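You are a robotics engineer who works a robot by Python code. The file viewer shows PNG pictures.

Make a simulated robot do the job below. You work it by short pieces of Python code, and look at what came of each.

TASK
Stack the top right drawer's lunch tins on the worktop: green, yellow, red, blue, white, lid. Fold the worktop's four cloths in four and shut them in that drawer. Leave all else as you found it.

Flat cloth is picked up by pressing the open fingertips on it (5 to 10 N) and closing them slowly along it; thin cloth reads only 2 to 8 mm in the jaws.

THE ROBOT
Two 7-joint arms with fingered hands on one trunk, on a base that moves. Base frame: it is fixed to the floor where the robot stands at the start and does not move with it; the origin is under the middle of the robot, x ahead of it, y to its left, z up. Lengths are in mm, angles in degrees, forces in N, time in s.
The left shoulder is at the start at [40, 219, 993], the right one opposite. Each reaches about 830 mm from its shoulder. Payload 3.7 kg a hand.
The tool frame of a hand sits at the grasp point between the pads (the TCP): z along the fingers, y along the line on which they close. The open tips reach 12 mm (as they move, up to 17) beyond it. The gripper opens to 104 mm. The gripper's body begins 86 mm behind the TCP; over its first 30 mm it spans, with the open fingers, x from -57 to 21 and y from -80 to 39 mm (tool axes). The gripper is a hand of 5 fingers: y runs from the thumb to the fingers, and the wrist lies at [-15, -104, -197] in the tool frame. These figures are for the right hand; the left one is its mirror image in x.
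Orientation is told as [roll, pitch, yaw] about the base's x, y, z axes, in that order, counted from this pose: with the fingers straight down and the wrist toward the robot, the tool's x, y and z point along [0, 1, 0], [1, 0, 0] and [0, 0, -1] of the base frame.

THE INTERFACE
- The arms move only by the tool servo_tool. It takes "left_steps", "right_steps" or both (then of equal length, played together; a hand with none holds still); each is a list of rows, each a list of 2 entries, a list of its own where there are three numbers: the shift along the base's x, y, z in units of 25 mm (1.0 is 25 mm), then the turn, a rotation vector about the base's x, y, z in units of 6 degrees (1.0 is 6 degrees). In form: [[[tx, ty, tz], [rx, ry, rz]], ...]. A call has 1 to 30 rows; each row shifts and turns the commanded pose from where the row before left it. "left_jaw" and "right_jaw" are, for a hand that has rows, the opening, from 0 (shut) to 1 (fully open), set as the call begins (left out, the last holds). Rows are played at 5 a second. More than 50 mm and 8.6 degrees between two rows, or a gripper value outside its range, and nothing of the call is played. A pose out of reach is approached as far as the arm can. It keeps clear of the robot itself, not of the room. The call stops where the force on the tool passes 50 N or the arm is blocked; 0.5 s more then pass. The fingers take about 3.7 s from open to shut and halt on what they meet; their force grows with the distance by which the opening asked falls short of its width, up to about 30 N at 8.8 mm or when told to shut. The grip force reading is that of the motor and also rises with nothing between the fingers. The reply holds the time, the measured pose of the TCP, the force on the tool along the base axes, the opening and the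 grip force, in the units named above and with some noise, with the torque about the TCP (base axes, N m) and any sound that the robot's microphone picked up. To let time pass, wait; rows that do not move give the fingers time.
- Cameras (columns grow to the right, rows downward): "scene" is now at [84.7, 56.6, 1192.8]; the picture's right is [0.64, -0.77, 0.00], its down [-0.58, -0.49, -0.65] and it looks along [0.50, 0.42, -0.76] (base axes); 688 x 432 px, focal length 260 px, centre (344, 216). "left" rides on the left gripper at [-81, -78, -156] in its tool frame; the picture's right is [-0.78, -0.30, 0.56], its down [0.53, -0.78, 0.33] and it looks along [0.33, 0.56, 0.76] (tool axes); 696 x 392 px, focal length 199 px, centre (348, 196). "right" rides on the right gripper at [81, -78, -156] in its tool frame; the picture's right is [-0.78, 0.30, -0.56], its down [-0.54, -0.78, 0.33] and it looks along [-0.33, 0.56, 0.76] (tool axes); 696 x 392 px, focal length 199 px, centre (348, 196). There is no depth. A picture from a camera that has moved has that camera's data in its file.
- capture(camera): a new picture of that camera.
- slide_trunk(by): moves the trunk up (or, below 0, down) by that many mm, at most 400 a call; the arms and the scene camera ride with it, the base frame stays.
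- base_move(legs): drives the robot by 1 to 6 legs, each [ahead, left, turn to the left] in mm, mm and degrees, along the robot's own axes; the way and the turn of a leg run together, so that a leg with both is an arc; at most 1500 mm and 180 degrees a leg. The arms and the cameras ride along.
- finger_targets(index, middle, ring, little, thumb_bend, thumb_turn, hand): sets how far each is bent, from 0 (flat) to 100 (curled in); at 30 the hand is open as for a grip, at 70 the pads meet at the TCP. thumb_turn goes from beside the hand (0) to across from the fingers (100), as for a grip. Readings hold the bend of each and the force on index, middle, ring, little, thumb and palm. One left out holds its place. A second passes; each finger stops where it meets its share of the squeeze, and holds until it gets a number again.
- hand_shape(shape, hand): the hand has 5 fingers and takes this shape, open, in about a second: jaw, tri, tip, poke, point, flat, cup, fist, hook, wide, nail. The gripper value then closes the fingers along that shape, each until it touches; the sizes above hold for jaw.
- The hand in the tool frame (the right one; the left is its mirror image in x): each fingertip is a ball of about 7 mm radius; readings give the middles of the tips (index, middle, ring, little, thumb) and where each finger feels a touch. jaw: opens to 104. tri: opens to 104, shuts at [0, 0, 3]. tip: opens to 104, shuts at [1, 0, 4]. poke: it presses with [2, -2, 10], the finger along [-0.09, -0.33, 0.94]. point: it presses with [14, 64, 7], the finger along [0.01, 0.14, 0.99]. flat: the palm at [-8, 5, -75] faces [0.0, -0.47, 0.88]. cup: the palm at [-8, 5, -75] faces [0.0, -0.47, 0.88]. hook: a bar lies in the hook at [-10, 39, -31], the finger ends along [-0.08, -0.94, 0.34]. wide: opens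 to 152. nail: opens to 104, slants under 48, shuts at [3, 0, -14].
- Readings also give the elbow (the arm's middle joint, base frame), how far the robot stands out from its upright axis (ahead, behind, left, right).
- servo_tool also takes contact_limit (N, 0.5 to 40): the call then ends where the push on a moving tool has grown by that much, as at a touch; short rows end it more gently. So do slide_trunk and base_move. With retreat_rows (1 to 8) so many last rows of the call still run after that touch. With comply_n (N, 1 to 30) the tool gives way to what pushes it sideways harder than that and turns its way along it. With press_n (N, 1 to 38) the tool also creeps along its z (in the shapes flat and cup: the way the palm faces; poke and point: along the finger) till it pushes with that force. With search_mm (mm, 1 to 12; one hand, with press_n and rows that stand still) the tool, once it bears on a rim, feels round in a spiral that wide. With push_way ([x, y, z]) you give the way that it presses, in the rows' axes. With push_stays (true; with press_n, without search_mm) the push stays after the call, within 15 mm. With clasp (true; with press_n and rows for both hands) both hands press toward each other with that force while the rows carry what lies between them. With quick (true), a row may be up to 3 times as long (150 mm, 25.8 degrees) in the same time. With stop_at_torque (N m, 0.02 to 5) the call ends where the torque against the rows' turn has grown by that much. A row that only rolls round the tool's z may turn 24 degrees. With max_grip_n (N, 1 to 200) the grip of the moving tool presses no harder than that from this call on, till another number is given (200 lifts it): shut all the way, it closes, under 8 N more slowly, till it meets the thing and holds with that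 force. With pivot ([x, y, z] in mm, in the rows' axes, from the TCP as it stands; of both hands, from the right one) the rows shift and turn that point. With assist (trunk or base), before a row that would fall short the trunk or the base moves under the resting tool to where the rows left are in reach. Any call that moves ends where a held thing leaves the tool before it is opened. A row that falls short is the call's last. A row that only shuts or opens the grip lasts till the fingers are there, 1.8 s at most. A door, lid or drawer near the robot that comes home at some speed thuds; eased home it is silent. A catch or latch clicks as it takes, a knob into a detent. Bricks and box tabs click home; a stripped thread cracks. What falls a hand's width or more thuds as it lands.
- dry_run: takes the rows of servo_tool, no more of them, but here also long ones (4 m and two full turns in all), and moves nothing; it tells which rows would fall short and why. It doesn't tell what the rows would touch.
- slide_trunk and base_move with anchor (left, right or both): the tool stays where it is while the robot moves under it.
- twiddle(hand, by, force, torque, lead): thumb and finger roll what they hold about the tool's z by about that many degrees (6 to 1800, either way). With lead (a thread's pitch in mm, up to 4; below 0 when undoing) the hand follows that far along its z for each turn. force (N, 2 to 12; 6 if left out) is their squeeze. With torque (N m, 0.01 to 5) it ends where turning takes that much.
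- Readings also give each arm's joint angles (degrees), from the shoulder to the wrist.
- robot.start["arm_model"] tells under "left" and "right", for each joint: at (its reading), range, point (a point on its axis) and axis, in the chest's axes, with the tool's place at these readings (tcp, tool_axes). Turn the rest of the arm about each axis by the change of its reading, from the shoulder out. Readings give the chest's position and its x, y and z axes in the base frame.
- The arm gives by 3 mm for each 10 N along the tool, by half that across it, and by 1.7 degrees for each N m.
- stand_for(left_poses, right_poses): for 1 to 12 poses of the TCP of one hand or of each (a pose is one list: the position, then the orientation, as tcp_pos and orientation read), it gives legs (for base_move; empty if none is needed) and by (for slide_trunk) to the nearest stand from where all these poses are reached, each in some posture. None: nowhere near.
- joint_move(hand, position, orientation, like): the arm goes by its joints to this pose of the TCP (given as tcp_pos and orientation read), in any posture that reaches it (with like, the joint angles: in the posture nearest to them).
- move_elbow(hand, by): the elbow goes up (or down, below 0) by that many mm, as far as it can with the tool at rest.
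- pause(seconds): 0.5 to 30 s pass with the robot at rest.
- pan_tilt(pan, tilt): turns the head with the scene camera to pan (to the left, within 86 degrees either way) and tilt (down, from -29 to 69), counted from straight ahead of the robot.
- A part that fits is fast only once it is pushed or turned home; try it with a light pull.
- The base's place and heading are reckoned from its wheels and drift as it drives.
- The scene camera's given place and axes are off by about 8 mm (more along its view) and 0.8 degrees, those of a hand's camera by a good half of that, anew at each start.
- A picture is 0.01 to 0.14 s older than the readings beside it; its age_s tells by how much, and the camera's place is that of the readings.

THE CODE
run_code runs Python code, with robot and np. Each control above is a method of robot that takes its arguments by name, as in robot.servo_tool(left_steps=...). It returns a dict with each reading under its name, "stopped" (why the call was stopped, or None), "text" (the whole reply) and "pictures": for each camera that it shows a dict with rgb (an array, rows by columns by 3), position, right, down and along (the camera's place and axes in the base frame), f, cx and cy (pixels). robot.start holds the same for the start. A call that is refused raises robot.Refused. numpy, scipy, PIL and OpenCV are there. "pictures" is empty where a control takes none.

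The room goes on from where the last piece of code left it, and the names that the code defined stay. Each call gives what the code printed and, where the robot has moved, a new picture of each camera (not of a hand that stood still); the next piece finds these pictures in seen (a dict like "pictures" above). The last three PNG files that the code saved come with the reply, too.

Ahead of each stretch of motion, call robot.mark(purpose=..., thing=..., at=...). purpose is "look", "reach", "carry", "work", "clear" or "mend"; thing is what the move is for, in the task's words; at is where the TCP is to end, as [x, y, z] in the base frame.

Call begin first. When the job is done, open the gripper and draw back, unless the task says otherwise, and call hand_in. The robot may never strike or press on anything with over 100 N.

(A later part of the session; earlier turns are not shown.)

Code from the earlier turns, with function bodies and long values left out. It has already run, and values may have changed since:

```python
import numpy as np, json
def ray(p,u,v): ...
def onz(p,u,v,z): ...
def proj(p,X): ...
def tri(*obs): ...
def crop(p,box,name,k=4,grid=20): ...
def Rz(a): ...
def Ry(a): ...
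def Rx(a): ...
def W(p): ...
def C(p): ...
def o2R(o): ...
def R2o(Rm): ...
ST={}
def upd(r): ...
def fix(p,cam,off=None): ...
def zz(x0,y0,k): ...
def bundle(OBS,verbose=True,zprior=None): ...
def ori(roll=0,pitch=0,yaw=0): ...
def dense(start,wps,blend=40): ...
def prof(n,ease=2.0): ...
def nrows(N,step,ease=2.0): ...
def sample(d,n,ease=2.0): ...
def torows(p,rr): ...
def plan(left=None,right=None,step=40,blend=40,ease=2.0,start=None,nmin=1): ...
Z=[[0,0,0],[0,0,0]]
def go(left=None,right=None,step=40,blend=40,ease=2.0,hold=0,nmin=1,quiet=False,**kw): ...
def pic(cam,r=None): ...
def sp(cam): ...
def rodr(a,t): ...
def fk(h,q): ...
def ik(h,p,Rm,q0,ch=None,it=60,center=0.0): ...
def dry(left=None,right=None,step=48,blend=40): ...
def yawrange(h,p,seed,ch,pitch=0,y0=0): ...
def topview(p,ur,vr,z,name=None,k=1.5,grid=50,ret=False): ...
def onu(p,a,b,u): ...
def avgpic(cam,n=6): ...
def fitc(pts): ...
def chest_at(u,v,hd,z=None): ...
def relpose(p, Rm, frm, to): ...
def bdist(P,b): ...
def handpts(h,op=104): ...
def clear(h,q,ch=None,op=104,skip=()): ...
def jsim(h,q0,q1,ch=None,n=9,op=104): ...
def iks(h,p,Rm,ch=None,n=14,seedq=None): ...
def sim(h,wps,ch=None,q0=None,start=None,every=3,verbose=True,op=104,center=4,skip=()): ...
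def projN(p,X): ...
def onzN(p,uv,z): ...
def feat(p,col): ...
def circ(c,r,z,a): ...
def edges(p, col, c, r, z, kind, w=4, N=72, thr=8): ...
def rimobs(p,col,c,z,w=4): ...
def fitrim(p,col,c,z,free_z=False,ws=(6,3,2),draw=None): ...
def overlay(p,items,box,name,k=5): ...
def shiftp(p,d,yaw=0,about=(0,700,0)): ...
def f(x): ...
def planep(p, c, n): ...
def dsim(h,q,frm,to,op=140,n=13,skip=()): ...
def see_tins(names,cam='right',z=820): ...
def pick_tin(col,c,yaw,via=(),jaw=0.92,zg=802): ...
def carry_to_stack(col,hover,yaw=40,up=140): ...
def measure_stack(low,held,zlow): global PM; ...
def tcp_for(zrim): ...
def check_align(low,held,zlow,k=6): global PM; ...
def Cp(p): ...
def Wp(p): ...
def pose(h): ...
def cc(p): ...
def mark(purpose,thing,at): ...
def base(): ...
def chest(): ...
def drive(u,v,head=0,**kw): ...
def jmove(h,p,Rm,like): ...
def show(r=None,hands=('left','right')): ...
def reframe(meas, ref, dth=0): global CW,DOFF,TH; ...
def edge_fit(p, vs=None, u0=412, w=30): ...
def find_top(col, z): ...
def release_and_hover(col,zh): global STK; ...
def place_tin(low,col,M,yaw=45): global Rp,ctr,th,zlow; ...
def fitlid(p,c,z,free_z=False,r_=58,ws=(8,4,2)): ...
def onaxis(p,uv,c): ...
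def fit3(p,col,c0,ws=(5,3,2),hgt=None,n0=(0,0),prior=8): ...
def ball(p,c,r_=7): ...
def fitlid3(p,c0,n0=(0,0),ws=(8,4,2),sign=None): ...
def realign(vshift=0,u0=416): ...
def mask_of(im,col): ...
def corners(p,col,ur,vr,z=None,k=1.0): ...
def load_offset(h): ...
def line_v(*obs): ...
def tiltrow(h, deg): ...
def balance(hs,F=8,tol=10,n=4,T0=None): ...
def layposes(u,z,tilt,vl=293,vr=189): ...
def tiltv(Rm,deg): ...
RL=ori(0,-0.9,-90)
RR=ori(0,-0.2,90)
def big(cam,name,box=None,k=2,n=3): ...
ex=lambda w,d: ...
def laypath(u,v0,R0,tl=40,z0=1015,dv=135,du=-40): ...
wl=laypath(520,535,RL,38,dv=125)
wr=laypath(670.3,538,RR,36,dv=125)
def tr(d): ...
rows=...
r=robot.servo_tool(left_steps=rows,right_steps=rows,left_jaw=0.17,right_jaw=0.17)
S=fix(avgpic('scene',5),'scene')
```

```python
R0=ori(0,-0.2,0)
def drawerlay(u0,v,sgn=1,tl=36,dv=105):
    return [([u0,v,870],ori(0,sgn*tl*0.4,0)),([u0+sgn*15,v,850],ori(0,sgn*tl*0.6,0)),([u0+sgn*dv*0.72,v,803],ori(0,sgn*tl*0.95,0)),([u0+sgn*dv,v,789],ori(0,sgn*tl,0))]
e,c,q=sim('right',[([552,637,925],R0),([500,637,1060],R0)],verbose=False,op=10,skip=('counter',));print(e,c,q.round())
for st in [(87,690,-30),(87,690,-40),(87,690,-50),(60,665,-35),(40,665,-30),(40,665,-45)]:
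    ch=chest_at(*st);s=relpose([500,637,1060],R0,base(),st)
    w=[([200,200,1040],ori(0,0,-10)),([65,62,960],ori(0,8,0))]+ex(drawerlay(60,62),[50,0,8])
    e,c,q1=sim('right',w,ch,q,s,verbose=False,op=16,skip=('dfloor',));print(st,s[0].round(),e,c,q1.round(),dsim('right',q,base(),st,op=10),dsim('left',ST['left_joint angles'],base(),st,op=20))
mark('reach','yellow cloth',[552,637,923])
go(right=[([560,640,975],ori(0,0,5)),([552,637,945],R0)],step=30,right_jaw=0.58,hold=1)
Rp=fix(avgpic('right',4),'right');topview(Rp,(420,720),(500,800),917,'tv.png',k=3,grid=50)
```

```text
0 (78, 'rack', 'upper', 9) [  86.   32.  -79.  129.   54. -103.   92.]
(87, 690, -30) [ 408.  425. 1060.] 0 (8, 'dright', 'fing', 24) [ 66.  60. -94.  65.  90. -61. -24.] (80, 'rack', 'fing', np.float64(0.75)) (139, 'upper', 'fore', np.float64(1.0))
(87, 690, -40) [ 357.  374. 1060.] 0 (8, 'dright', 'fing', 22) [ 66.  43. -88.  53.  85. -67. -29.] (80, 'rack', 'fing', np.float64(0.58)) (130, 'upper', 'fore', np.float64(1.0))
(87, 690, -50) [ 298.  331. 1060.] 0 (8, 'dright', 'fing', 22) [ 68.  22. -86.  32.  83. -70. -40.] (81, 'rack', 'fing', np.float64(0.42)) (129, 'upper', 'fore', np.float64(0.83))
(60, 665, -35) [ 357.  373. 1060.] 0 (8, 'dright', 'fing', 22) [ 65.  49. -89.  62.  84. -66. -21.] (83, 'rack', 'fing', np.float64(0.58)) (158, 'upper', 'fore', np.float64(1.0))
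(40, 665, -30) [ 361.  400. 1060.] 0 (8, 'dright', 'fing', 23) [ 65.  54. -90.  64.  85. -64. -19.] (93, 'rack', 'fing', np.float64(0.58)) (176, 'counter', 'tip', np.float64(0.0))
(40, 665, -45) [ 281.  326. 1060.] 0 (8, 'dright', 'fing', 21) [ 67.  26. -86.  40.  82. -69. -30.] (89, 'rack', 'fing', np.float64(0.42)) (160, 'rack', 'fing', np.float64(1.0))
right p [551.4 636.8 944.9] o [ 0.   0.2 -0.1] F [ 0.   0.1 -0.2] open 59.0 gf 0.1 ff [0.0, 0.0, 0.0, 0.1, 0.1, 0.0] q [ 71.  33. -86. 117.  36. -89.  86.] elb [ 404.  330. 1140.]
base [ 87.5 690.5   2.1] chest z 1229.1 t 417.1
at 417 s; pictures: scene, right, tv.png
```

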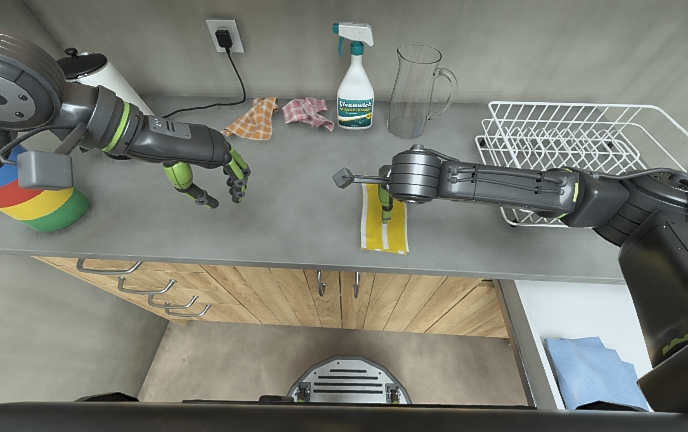

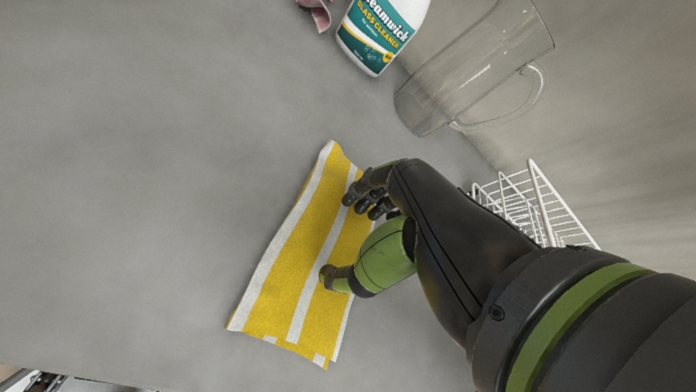

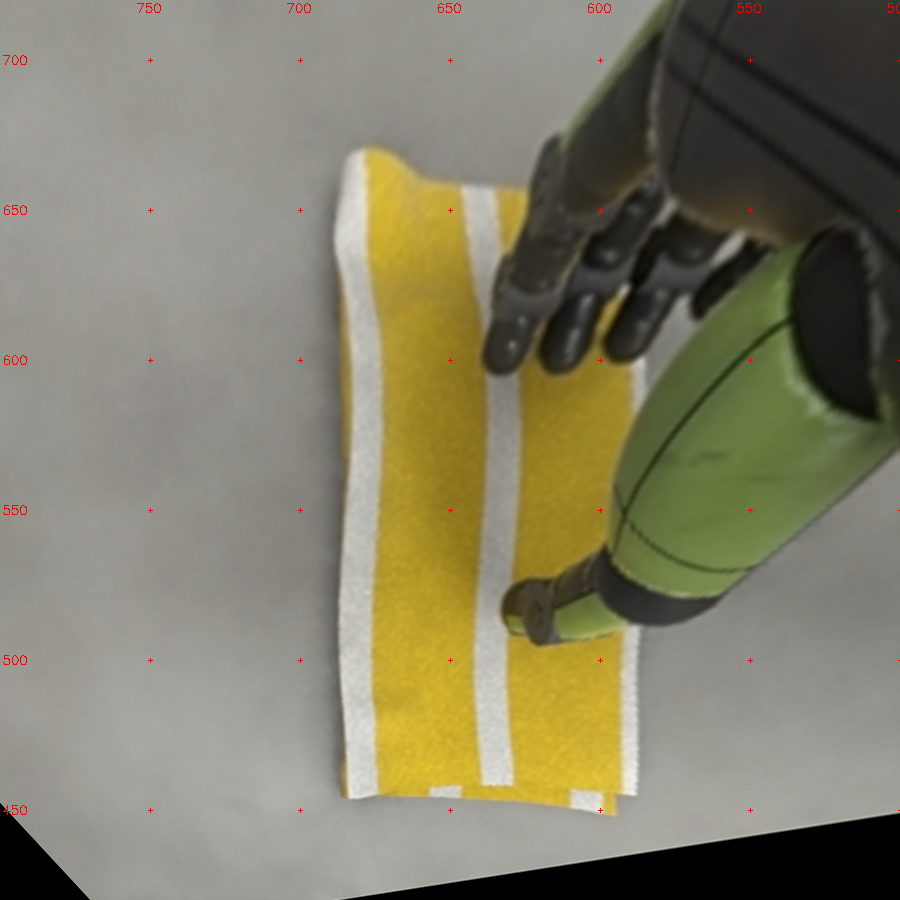

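```python
go(right=[([554,639,931],ori(0,-0.4,0))],step=15,quiet=True)
r=robot.servo_tool(right_steps=[Z]*5,press_n=7);show(r,['right']);print(load_offset('right'))
if abs(load_offset('right')[0])<=14:
    mark('work','yellow cloth',[554,639,923])
    r=robot.servo_tool(right_steps=[Z]*12,press_n=7,right_jaw=0);show(r,['right']);print(ST['right_fingertips'])
    Rp=big('right','r.png',(150,80,500,392),3);Lp=big('left','l.png',(260,60,460,200),6)
```

```text
right p [555.  638.8 922. ] o [ 0.1 -0.4 -0.2] F [-0.1 -0.3  7.5] open 59.3 gf 0.0 ff [0.0, 0.0, 0.0, 0.0, 0.0, 0.0] q [ 68.  32. -87. 115.  32. -86.  86.] elb [ 401.  333. 1128.]
base [ 87.5 690.5   2.1] chest z 1229.2 t 418.8
(np.float64(-32.6), np.float64(-4.3))
at 419 s; pictures: scene, right
```

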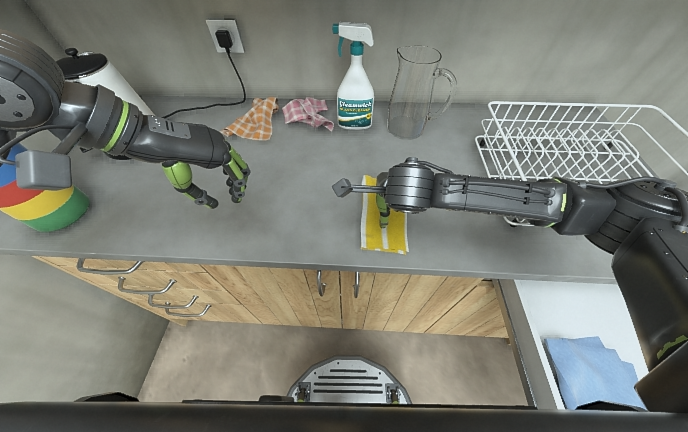

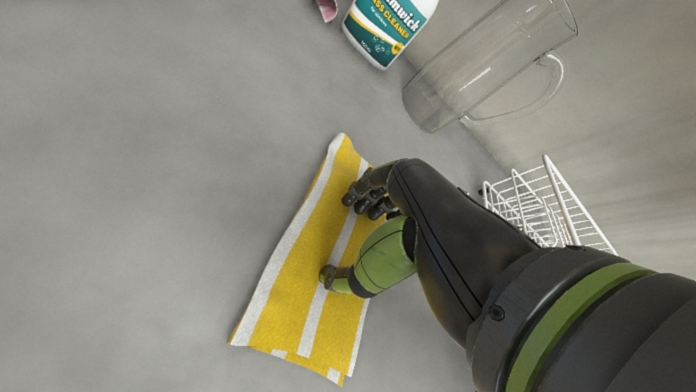

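```python
ok=balance(['right'],F=7,tol=11,n=3);print(ok,load_offset('right'))
if abs(load_offset('right')[0])<=14:
    mark('work','yellow cloth',[554,639,923])
    r=robot.servo_tool(right_steps=[Z]*12,press_n=7,right_jaw=0);show(r,['right']);print(ST['right_fingertips'])
    Rp=big('right','r.png',(150,80,500,392),3);Lp=big('left','l.png',(260,60,460,200),6)
```

```text
load {'right': np.float64(-32.6)} [np.float64(-0.4)]
load {'right': np.float64(10.7)} [np.float64(-0.2)]
True (np.float64(10.7), np.float64(-13.1))
right p [554.4 639.5 922.8] o [ 0.2  0.  -0.1] F [-1.6  0.6  7.5] open 0.0 gf 30.7 ff [0.1, 0.0, 0.0, 0.0, 0.0, 0.0] q [ 68.  32. -87. 115.  33. -86.  86.] elb [ 401.  333. 1127.]
base [ 87.5 690.5   2.1] chest z 1229.1 t 425.3
[[5.4, 4.0, 4.1], [-11.8, 4.1, 4.1], [-27.5, 0.0, 0.5], [-42.2, 1.3, -12.1], [-0.9, -9.7, 2.7]]
at 427 s; pictures: scene, right, r.png, l.png
```

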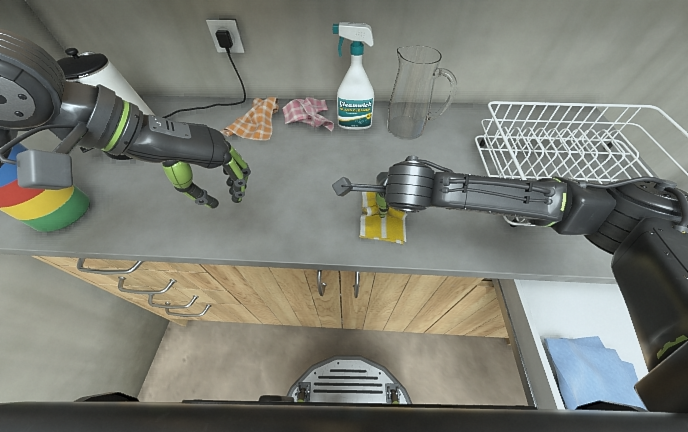

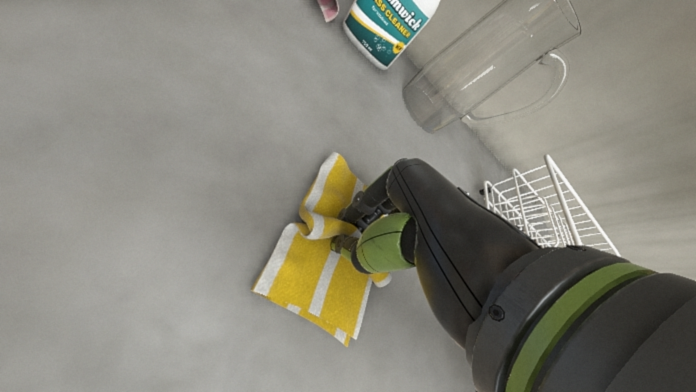

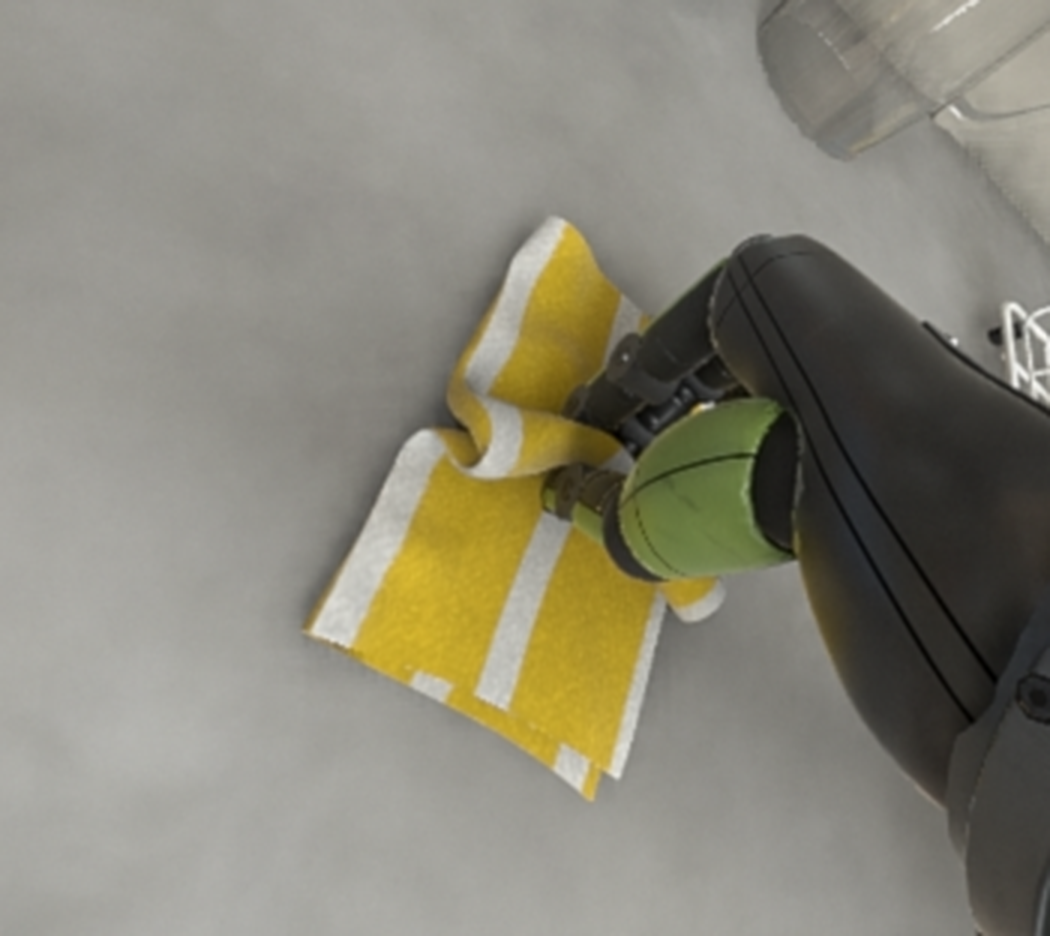

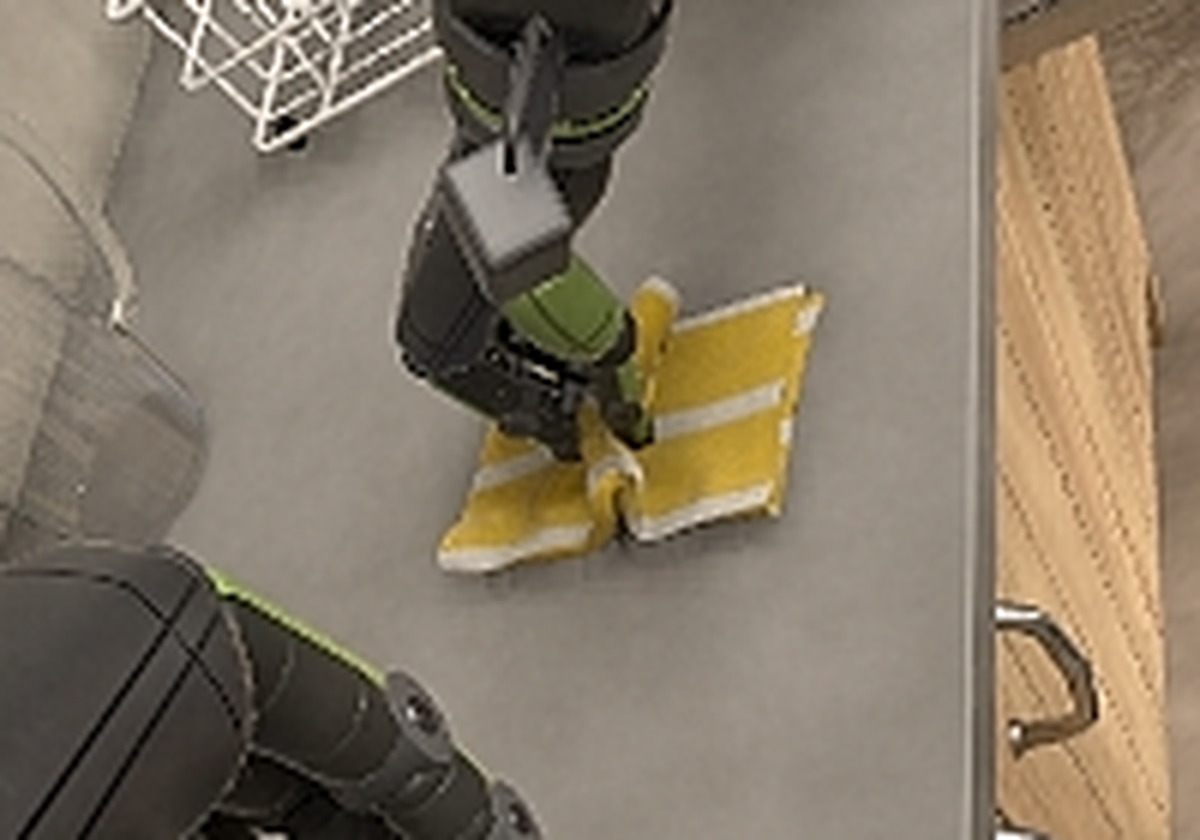

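```python
mark('carry','yellow cloth',[165,62,790])
go(right=[([554,639,1000],ori(0,0,0)),([520,639,1060],ori(0,0,0))],step=16,hold=2)
Rp=big('right','r.png',(200,120,450,350),4);Lp=big('left','l.png',(280,30,440,160),7);S=big('scene','s.png',(320,130,460,260),7)
```

```text
right p [ 520.3  639.4 1056.3] o [-0.1  0.2 -0.1] F [ 0.1  0.1 -0.2] open 0.0 gf 29.6 ff [0.0, 0.0, 0.0, 0.0, 0.0, 0.0] q [  81.   31.  -75.  125.   51. -104.   86.] elb [ 420.  338. 1190.]
base [ 87.5 690.5   2.1] chest z 1229.2 t 429.5
at 430 s; pictures: scene, right, r.png, l.png, s.png
```

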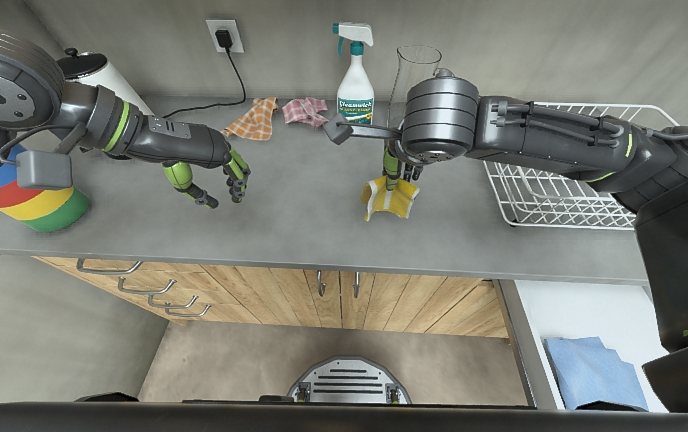

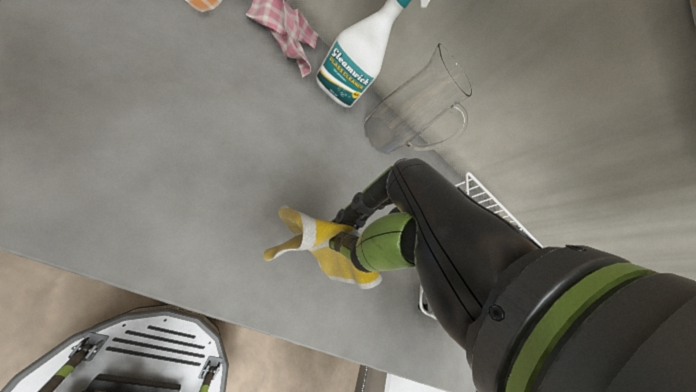

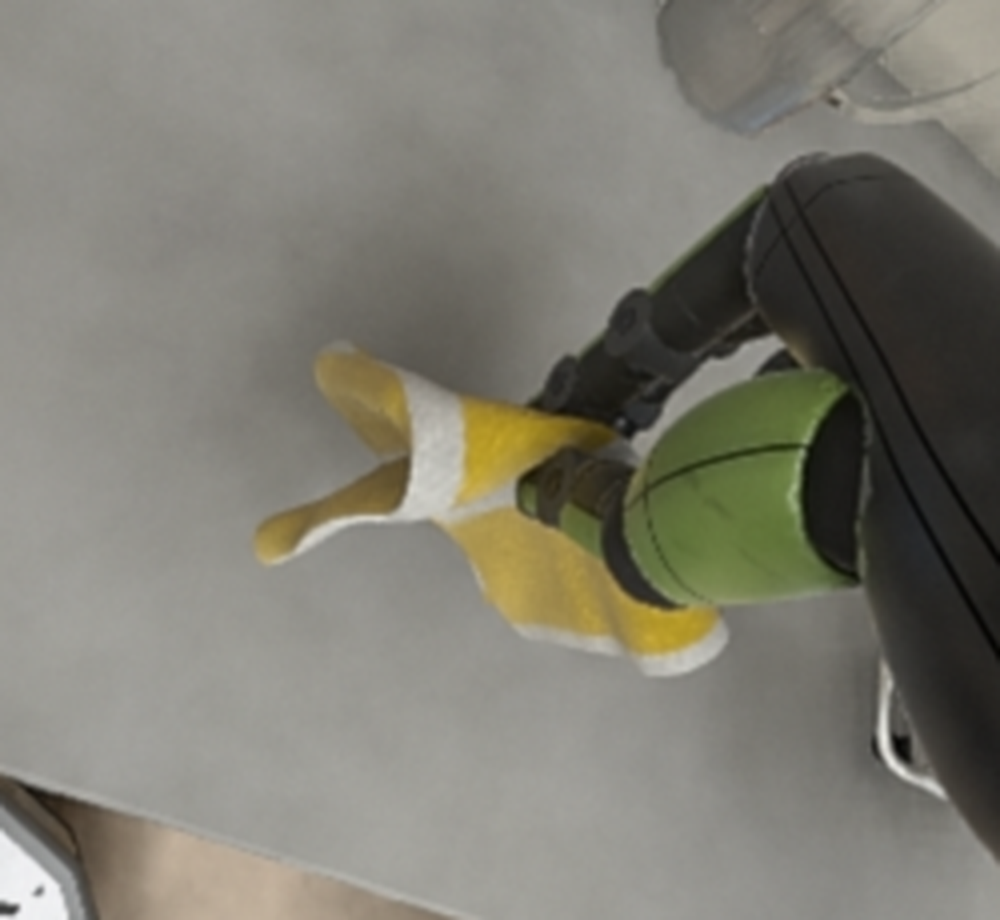

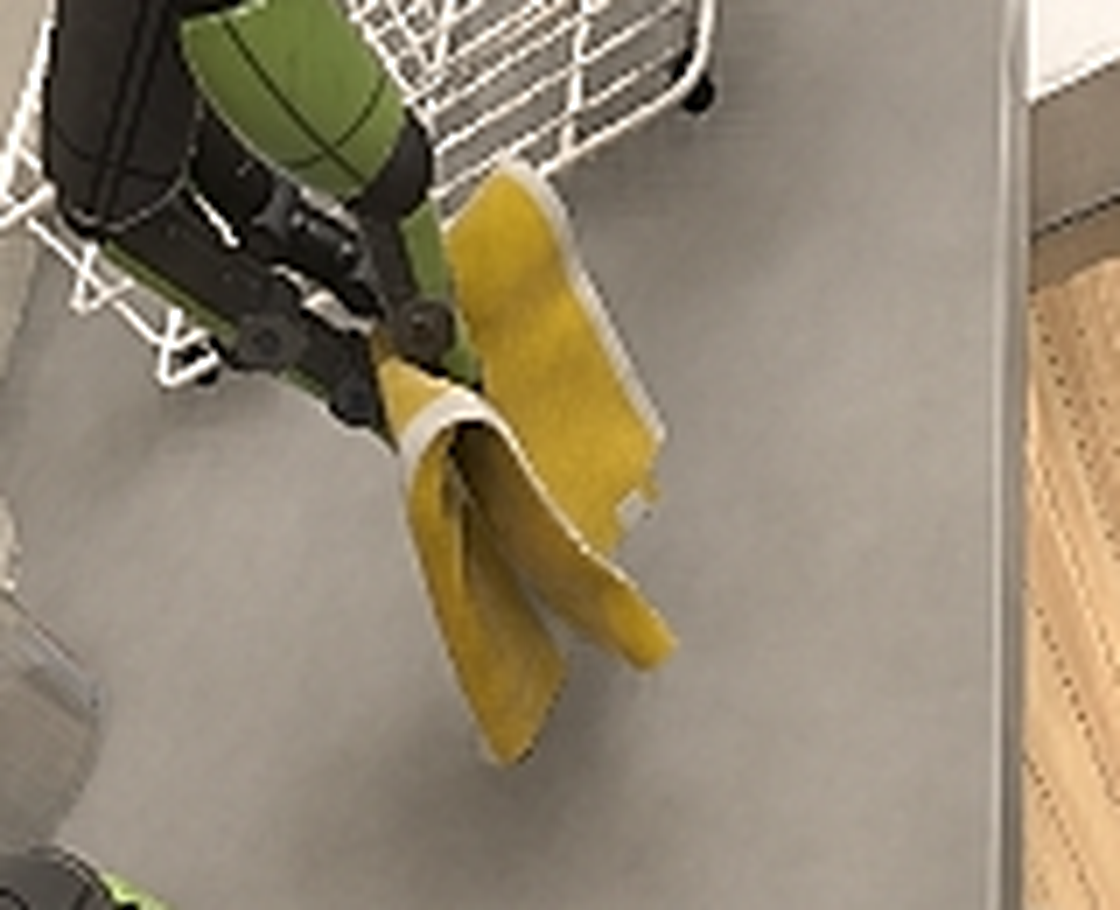

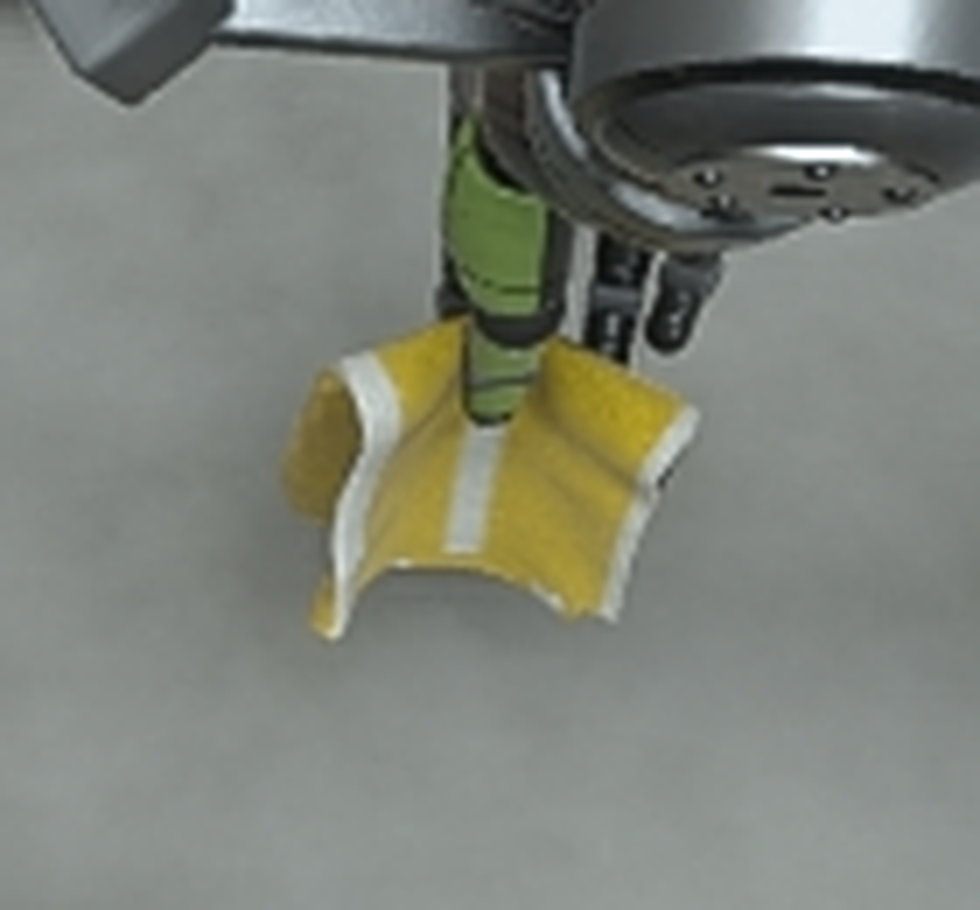

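```python
r=drive(70,680,-38);show(r)
w=[([220,210,1035],ori(0,0,-12)),([85,70,930],ori(0,8,0))]
print(dry(right=w)['text'][:100],sim('right',w,verbose=False,op=10))
go(right=w,step=36,hold=1)
Rp=big('right','r.png',None,2);topview(Rp,(-30,350),(-60,300),771,'tv.png',k=2.5,grid=50)
```

```text
left p [ 466.3  618.3 1100.4] o [   0.1   -0.1 -100.5] F [ 0.3  0.4 -0.4] open 19.0 gf 0.1 ff [0.1, 0.1, 0.0, 0.0, 0.0, 0.0] q [ 55.  67. -33. 131.  98. -80.  -4.] elb [ 508.  981. 1166.]
right p [ 365.5  360.8 1056.1] o [ -0.1   0.2 -40.5] F [ 0.1 -0.  -0.1] open 0.0 gf 29.9 ff [0.0, 0.0, 0.0, 0.0, 0.0, 0.0] q [  81.   31.  -75.  125.   51. -104.   86.] elb [  93.  196. 1189.]
base [ 68.8 678.1 -38. ] chest z 1229.1 t 432.2
10 rows: every row is in reach
every row is in reach
right fingertips at the last pose, as now bent (base frame): [[-10.0, 91.0, 92 (0, (64, 'dfront', 'tip', 15), array([ 65.1,  90.7, -81.9,  95.9, 108.7, -49.7, -42.6]))
right p [ 85.6  69.7 929.9] o [-0.1  7.9 -0.2] F [ 0.2 -0.3 -0.3] open 0.0 gf 30.3 ff [0.1, 0.0, 0.0, 0.1, 0.1, 0.1] q [ 56.  90. -73.  96. 108. -50. -42.] elb [-218.  224. 1225.]
base [ 68.8 678.1 -38. ] chest z 1229.1 t 436.3
at 437 s; pictures: scene, right, left, r.png, tv.png
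```

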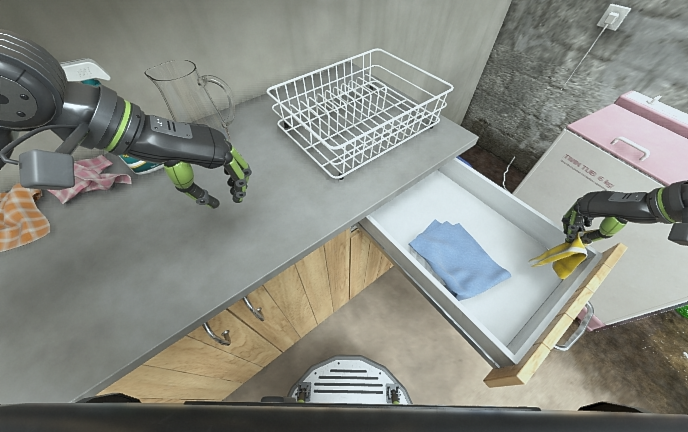

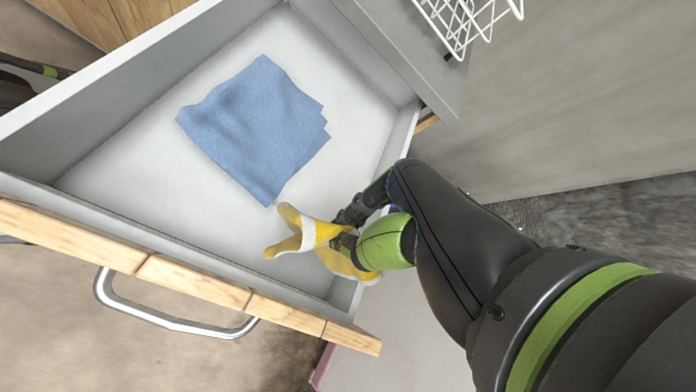

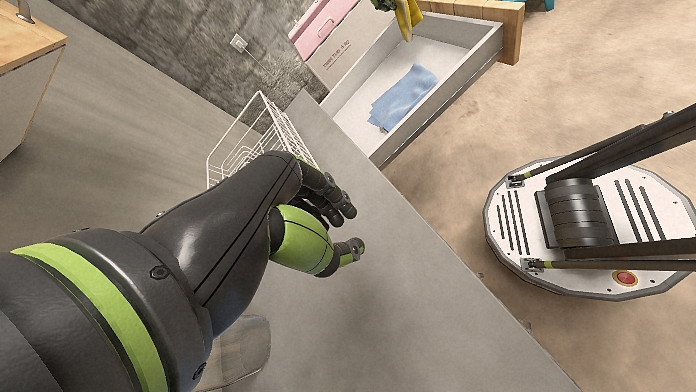

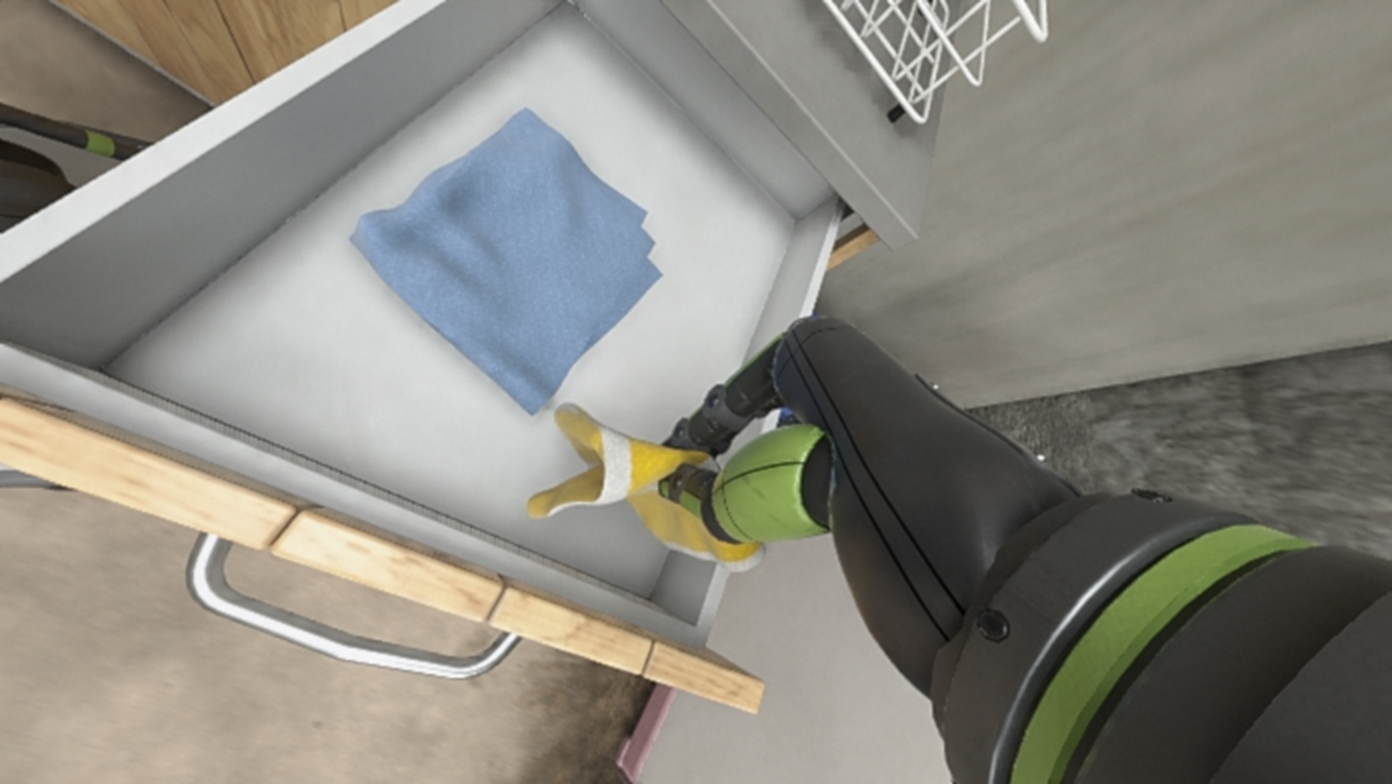

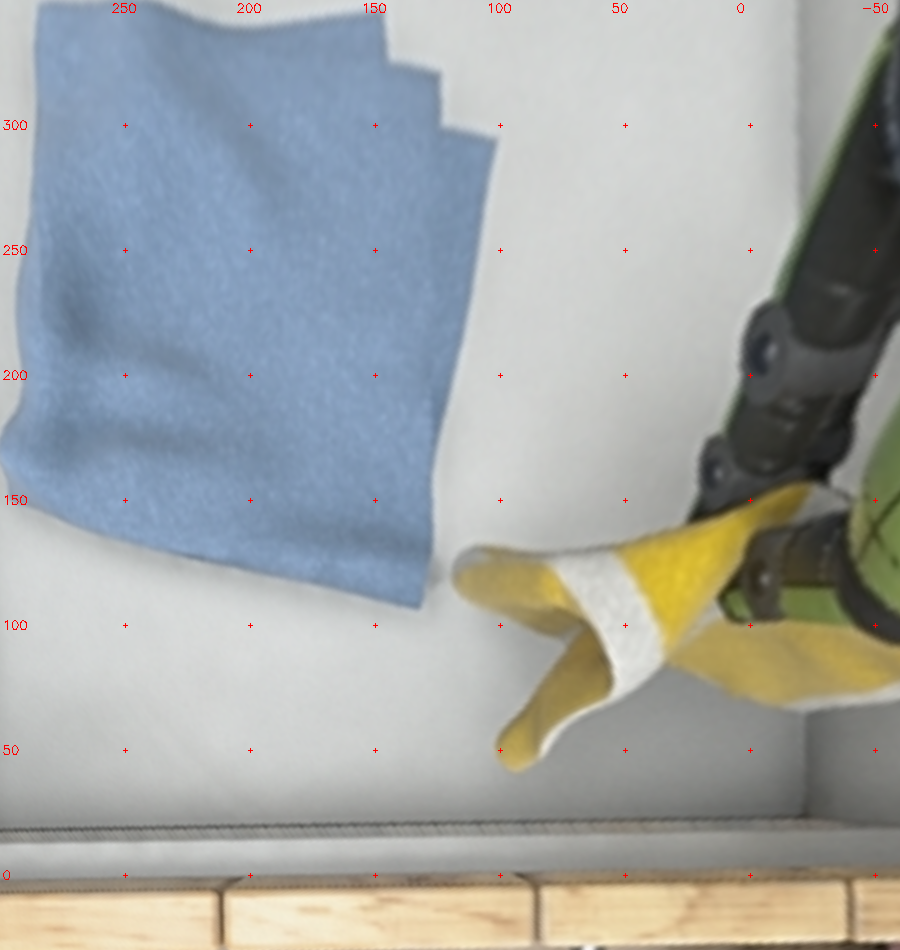

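```python
topview(Rp,(-50,450),(-60,380),862,'tv.png',k=2,grid=50)
S=big('scene','s.png',(480,170,660,340),6)
Lp=big('left','l.png',(340,0,520,150),6)
print(projN(S,np.array([[85,70,930],[22,-4,862],[489,-4,862],[22,331,862],[22,-4,771],[22,-20,771]])))
```

```text
[[573.4 238.3]
 [596.  255. ]
 [439.5 148.8]
 [512.8 353.3]
 [568.7 271. ]
 [571.8 267.5]]
at 437 s; pictures: tv.png, s.png, l.png
```

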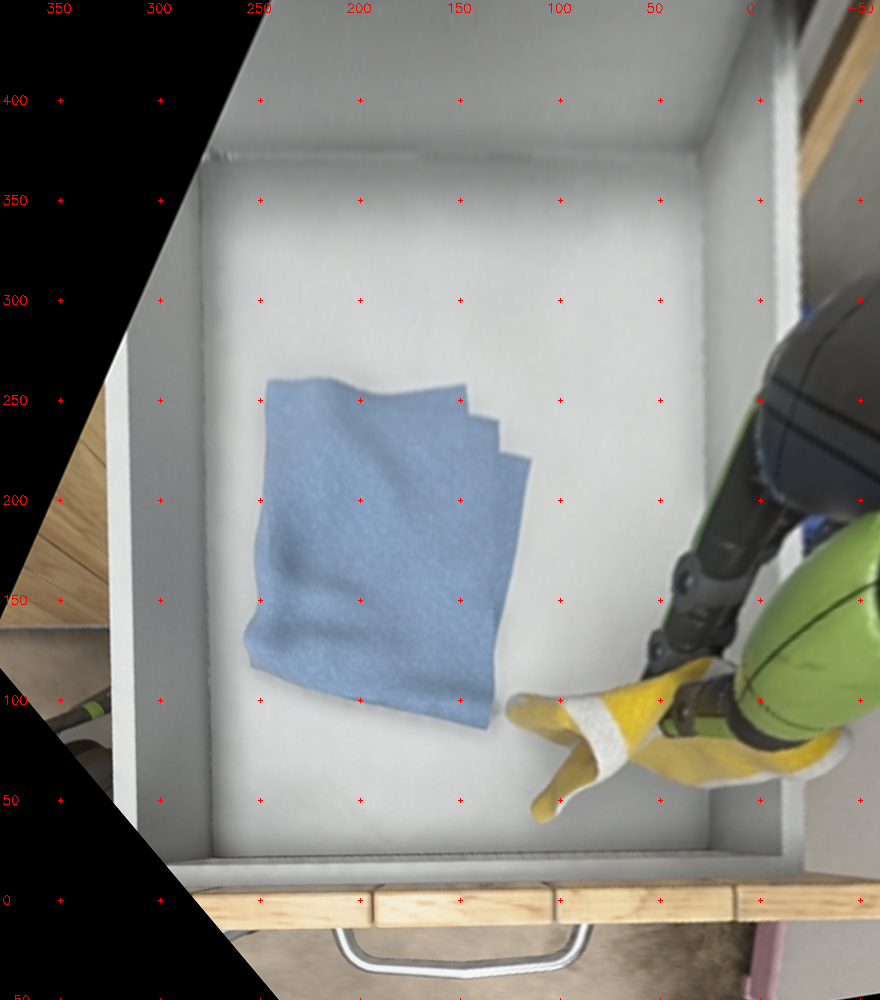

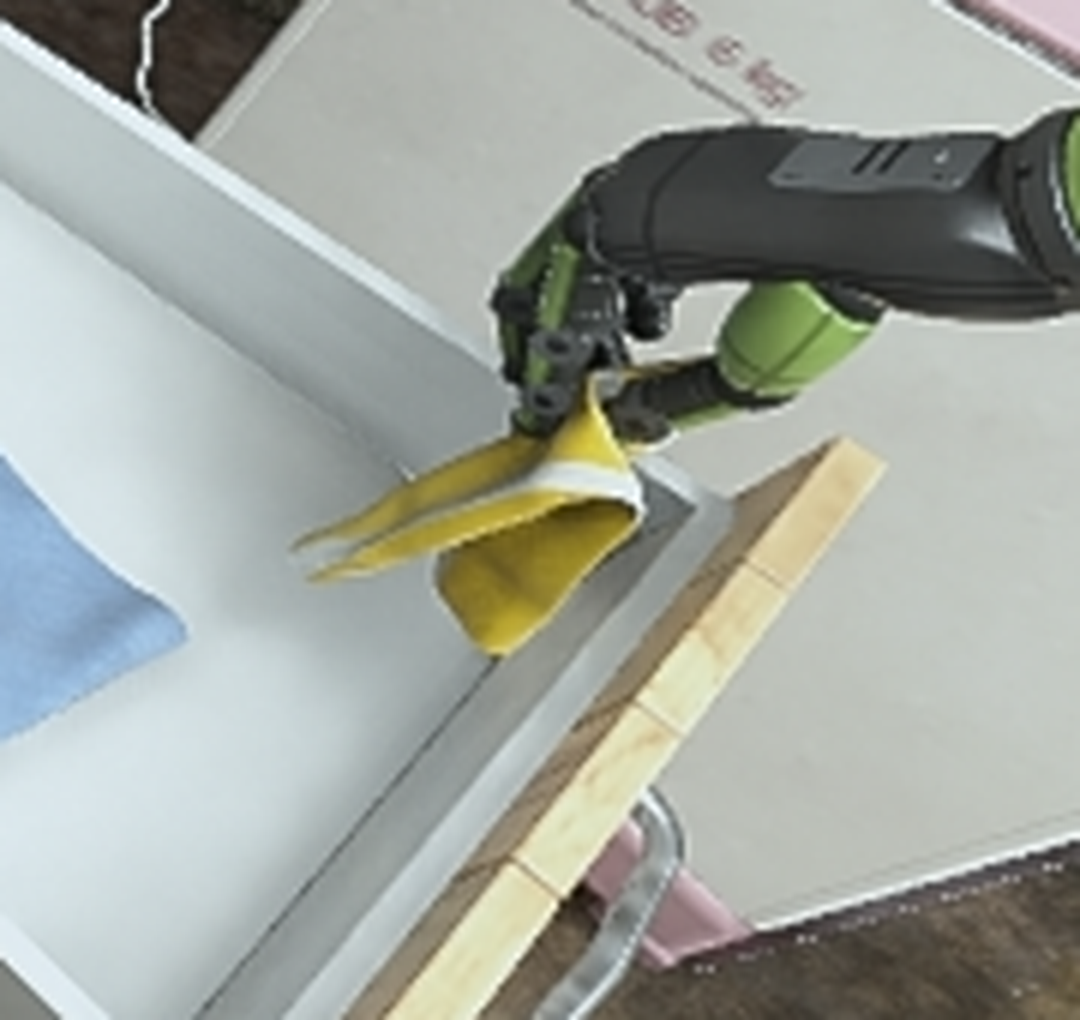

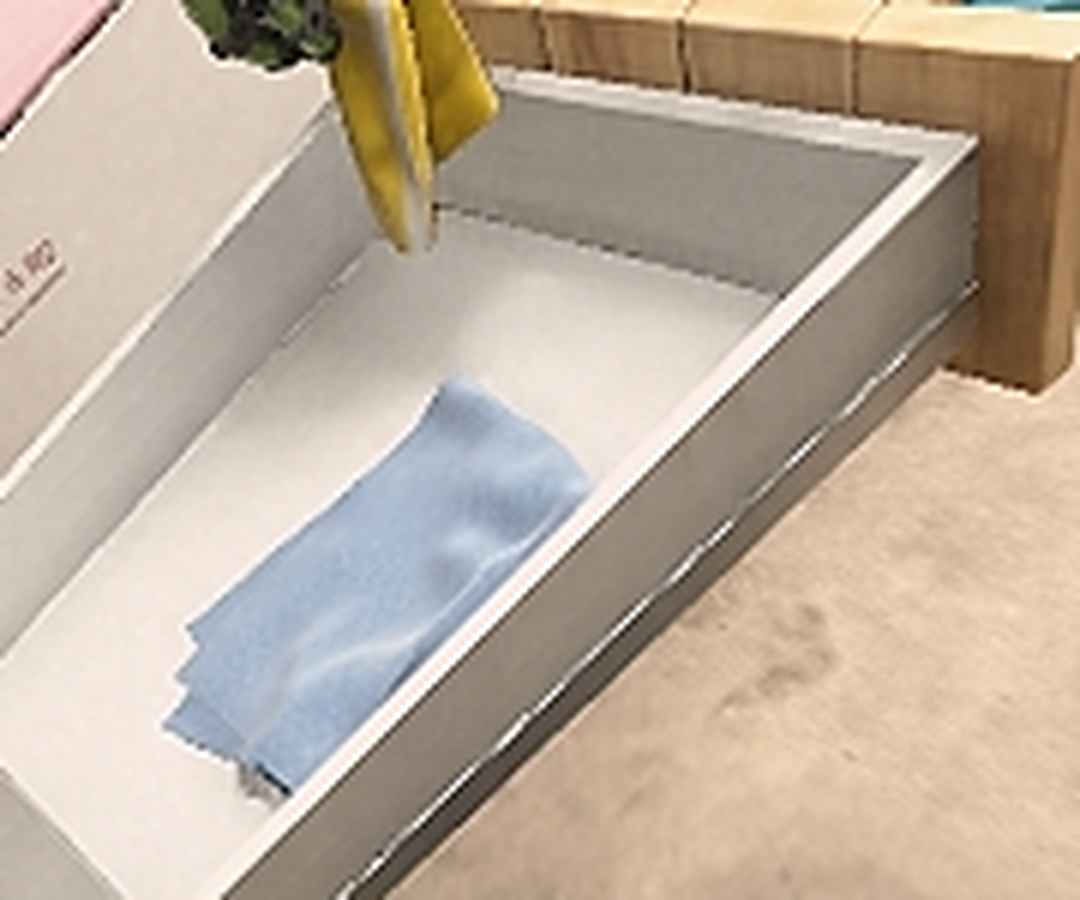

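```python
print(tri((Rp,268,254),(S,562.8,279.2)))
print(tri((Rp,283.5,203),(S,530.8,266.3)))
print(tri((Rp,283.5,203),(S,530.8,266.3),(Lp,340+420/6,252/6)))
```

```text
(array([ 41. , 110.1, 859. ]), array([3.1, 3.1]))
(array([100.2, 124.4, 847. ]), array([4.9, 4.9]))
(array([101.9, 122.6, 845.6]), array([3.2, 6.9, 3.8]))
at 437 s; pictures: none, as the robot has not moved
```

```python
w=[([80,60,868],ori(0,26,0)),([88,58,850],ori(0,31,0)),([132,58,803],ori(0,37,0)),([162,58,790],ori(0,38,0))]
print(dry(right=ex(w,[50,0,8]))['text'][:100],sim('right',ex(w,[50,0,8]),verbose=False,op=16,skip=('dfloor',)))
mark('carry','yellow cloth',[162,58,790])
go(right=w,step=14,blend=15,hold=1)
Rp=big('right','r.png',(100,80,500,392),3);S=big('scene','s.png',(460,170,620,330),6)
```

```text
6 rows: every row is in reach
every row is in reach
right fingertips at the last pose, as now bent (base frame): [[112.0, 110.0, 7 (0, (4, 'dright', 'fing', 6), array([ 61.3,  42.3, -77.1,  52.9,  76.6, -72.6, -27.6]))
right p [161.9  58.1 790.7] o [ 0.3 38.   0.3] F [ 0.5 -0.9 -0.9] open 0.0 gf 30.4 ff [0.1, 0.0, 0.1, 0.0, 0.1, 0.1] q [ 61.  51. -83.  62.  81. -68. -27.] elb [ -31.  183. 1128.]
base [ 68.8 678.1 -38. ] chest z 1229.8 t 441.6
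at 442 s; pictures: scene, right, r.png, s.png
```

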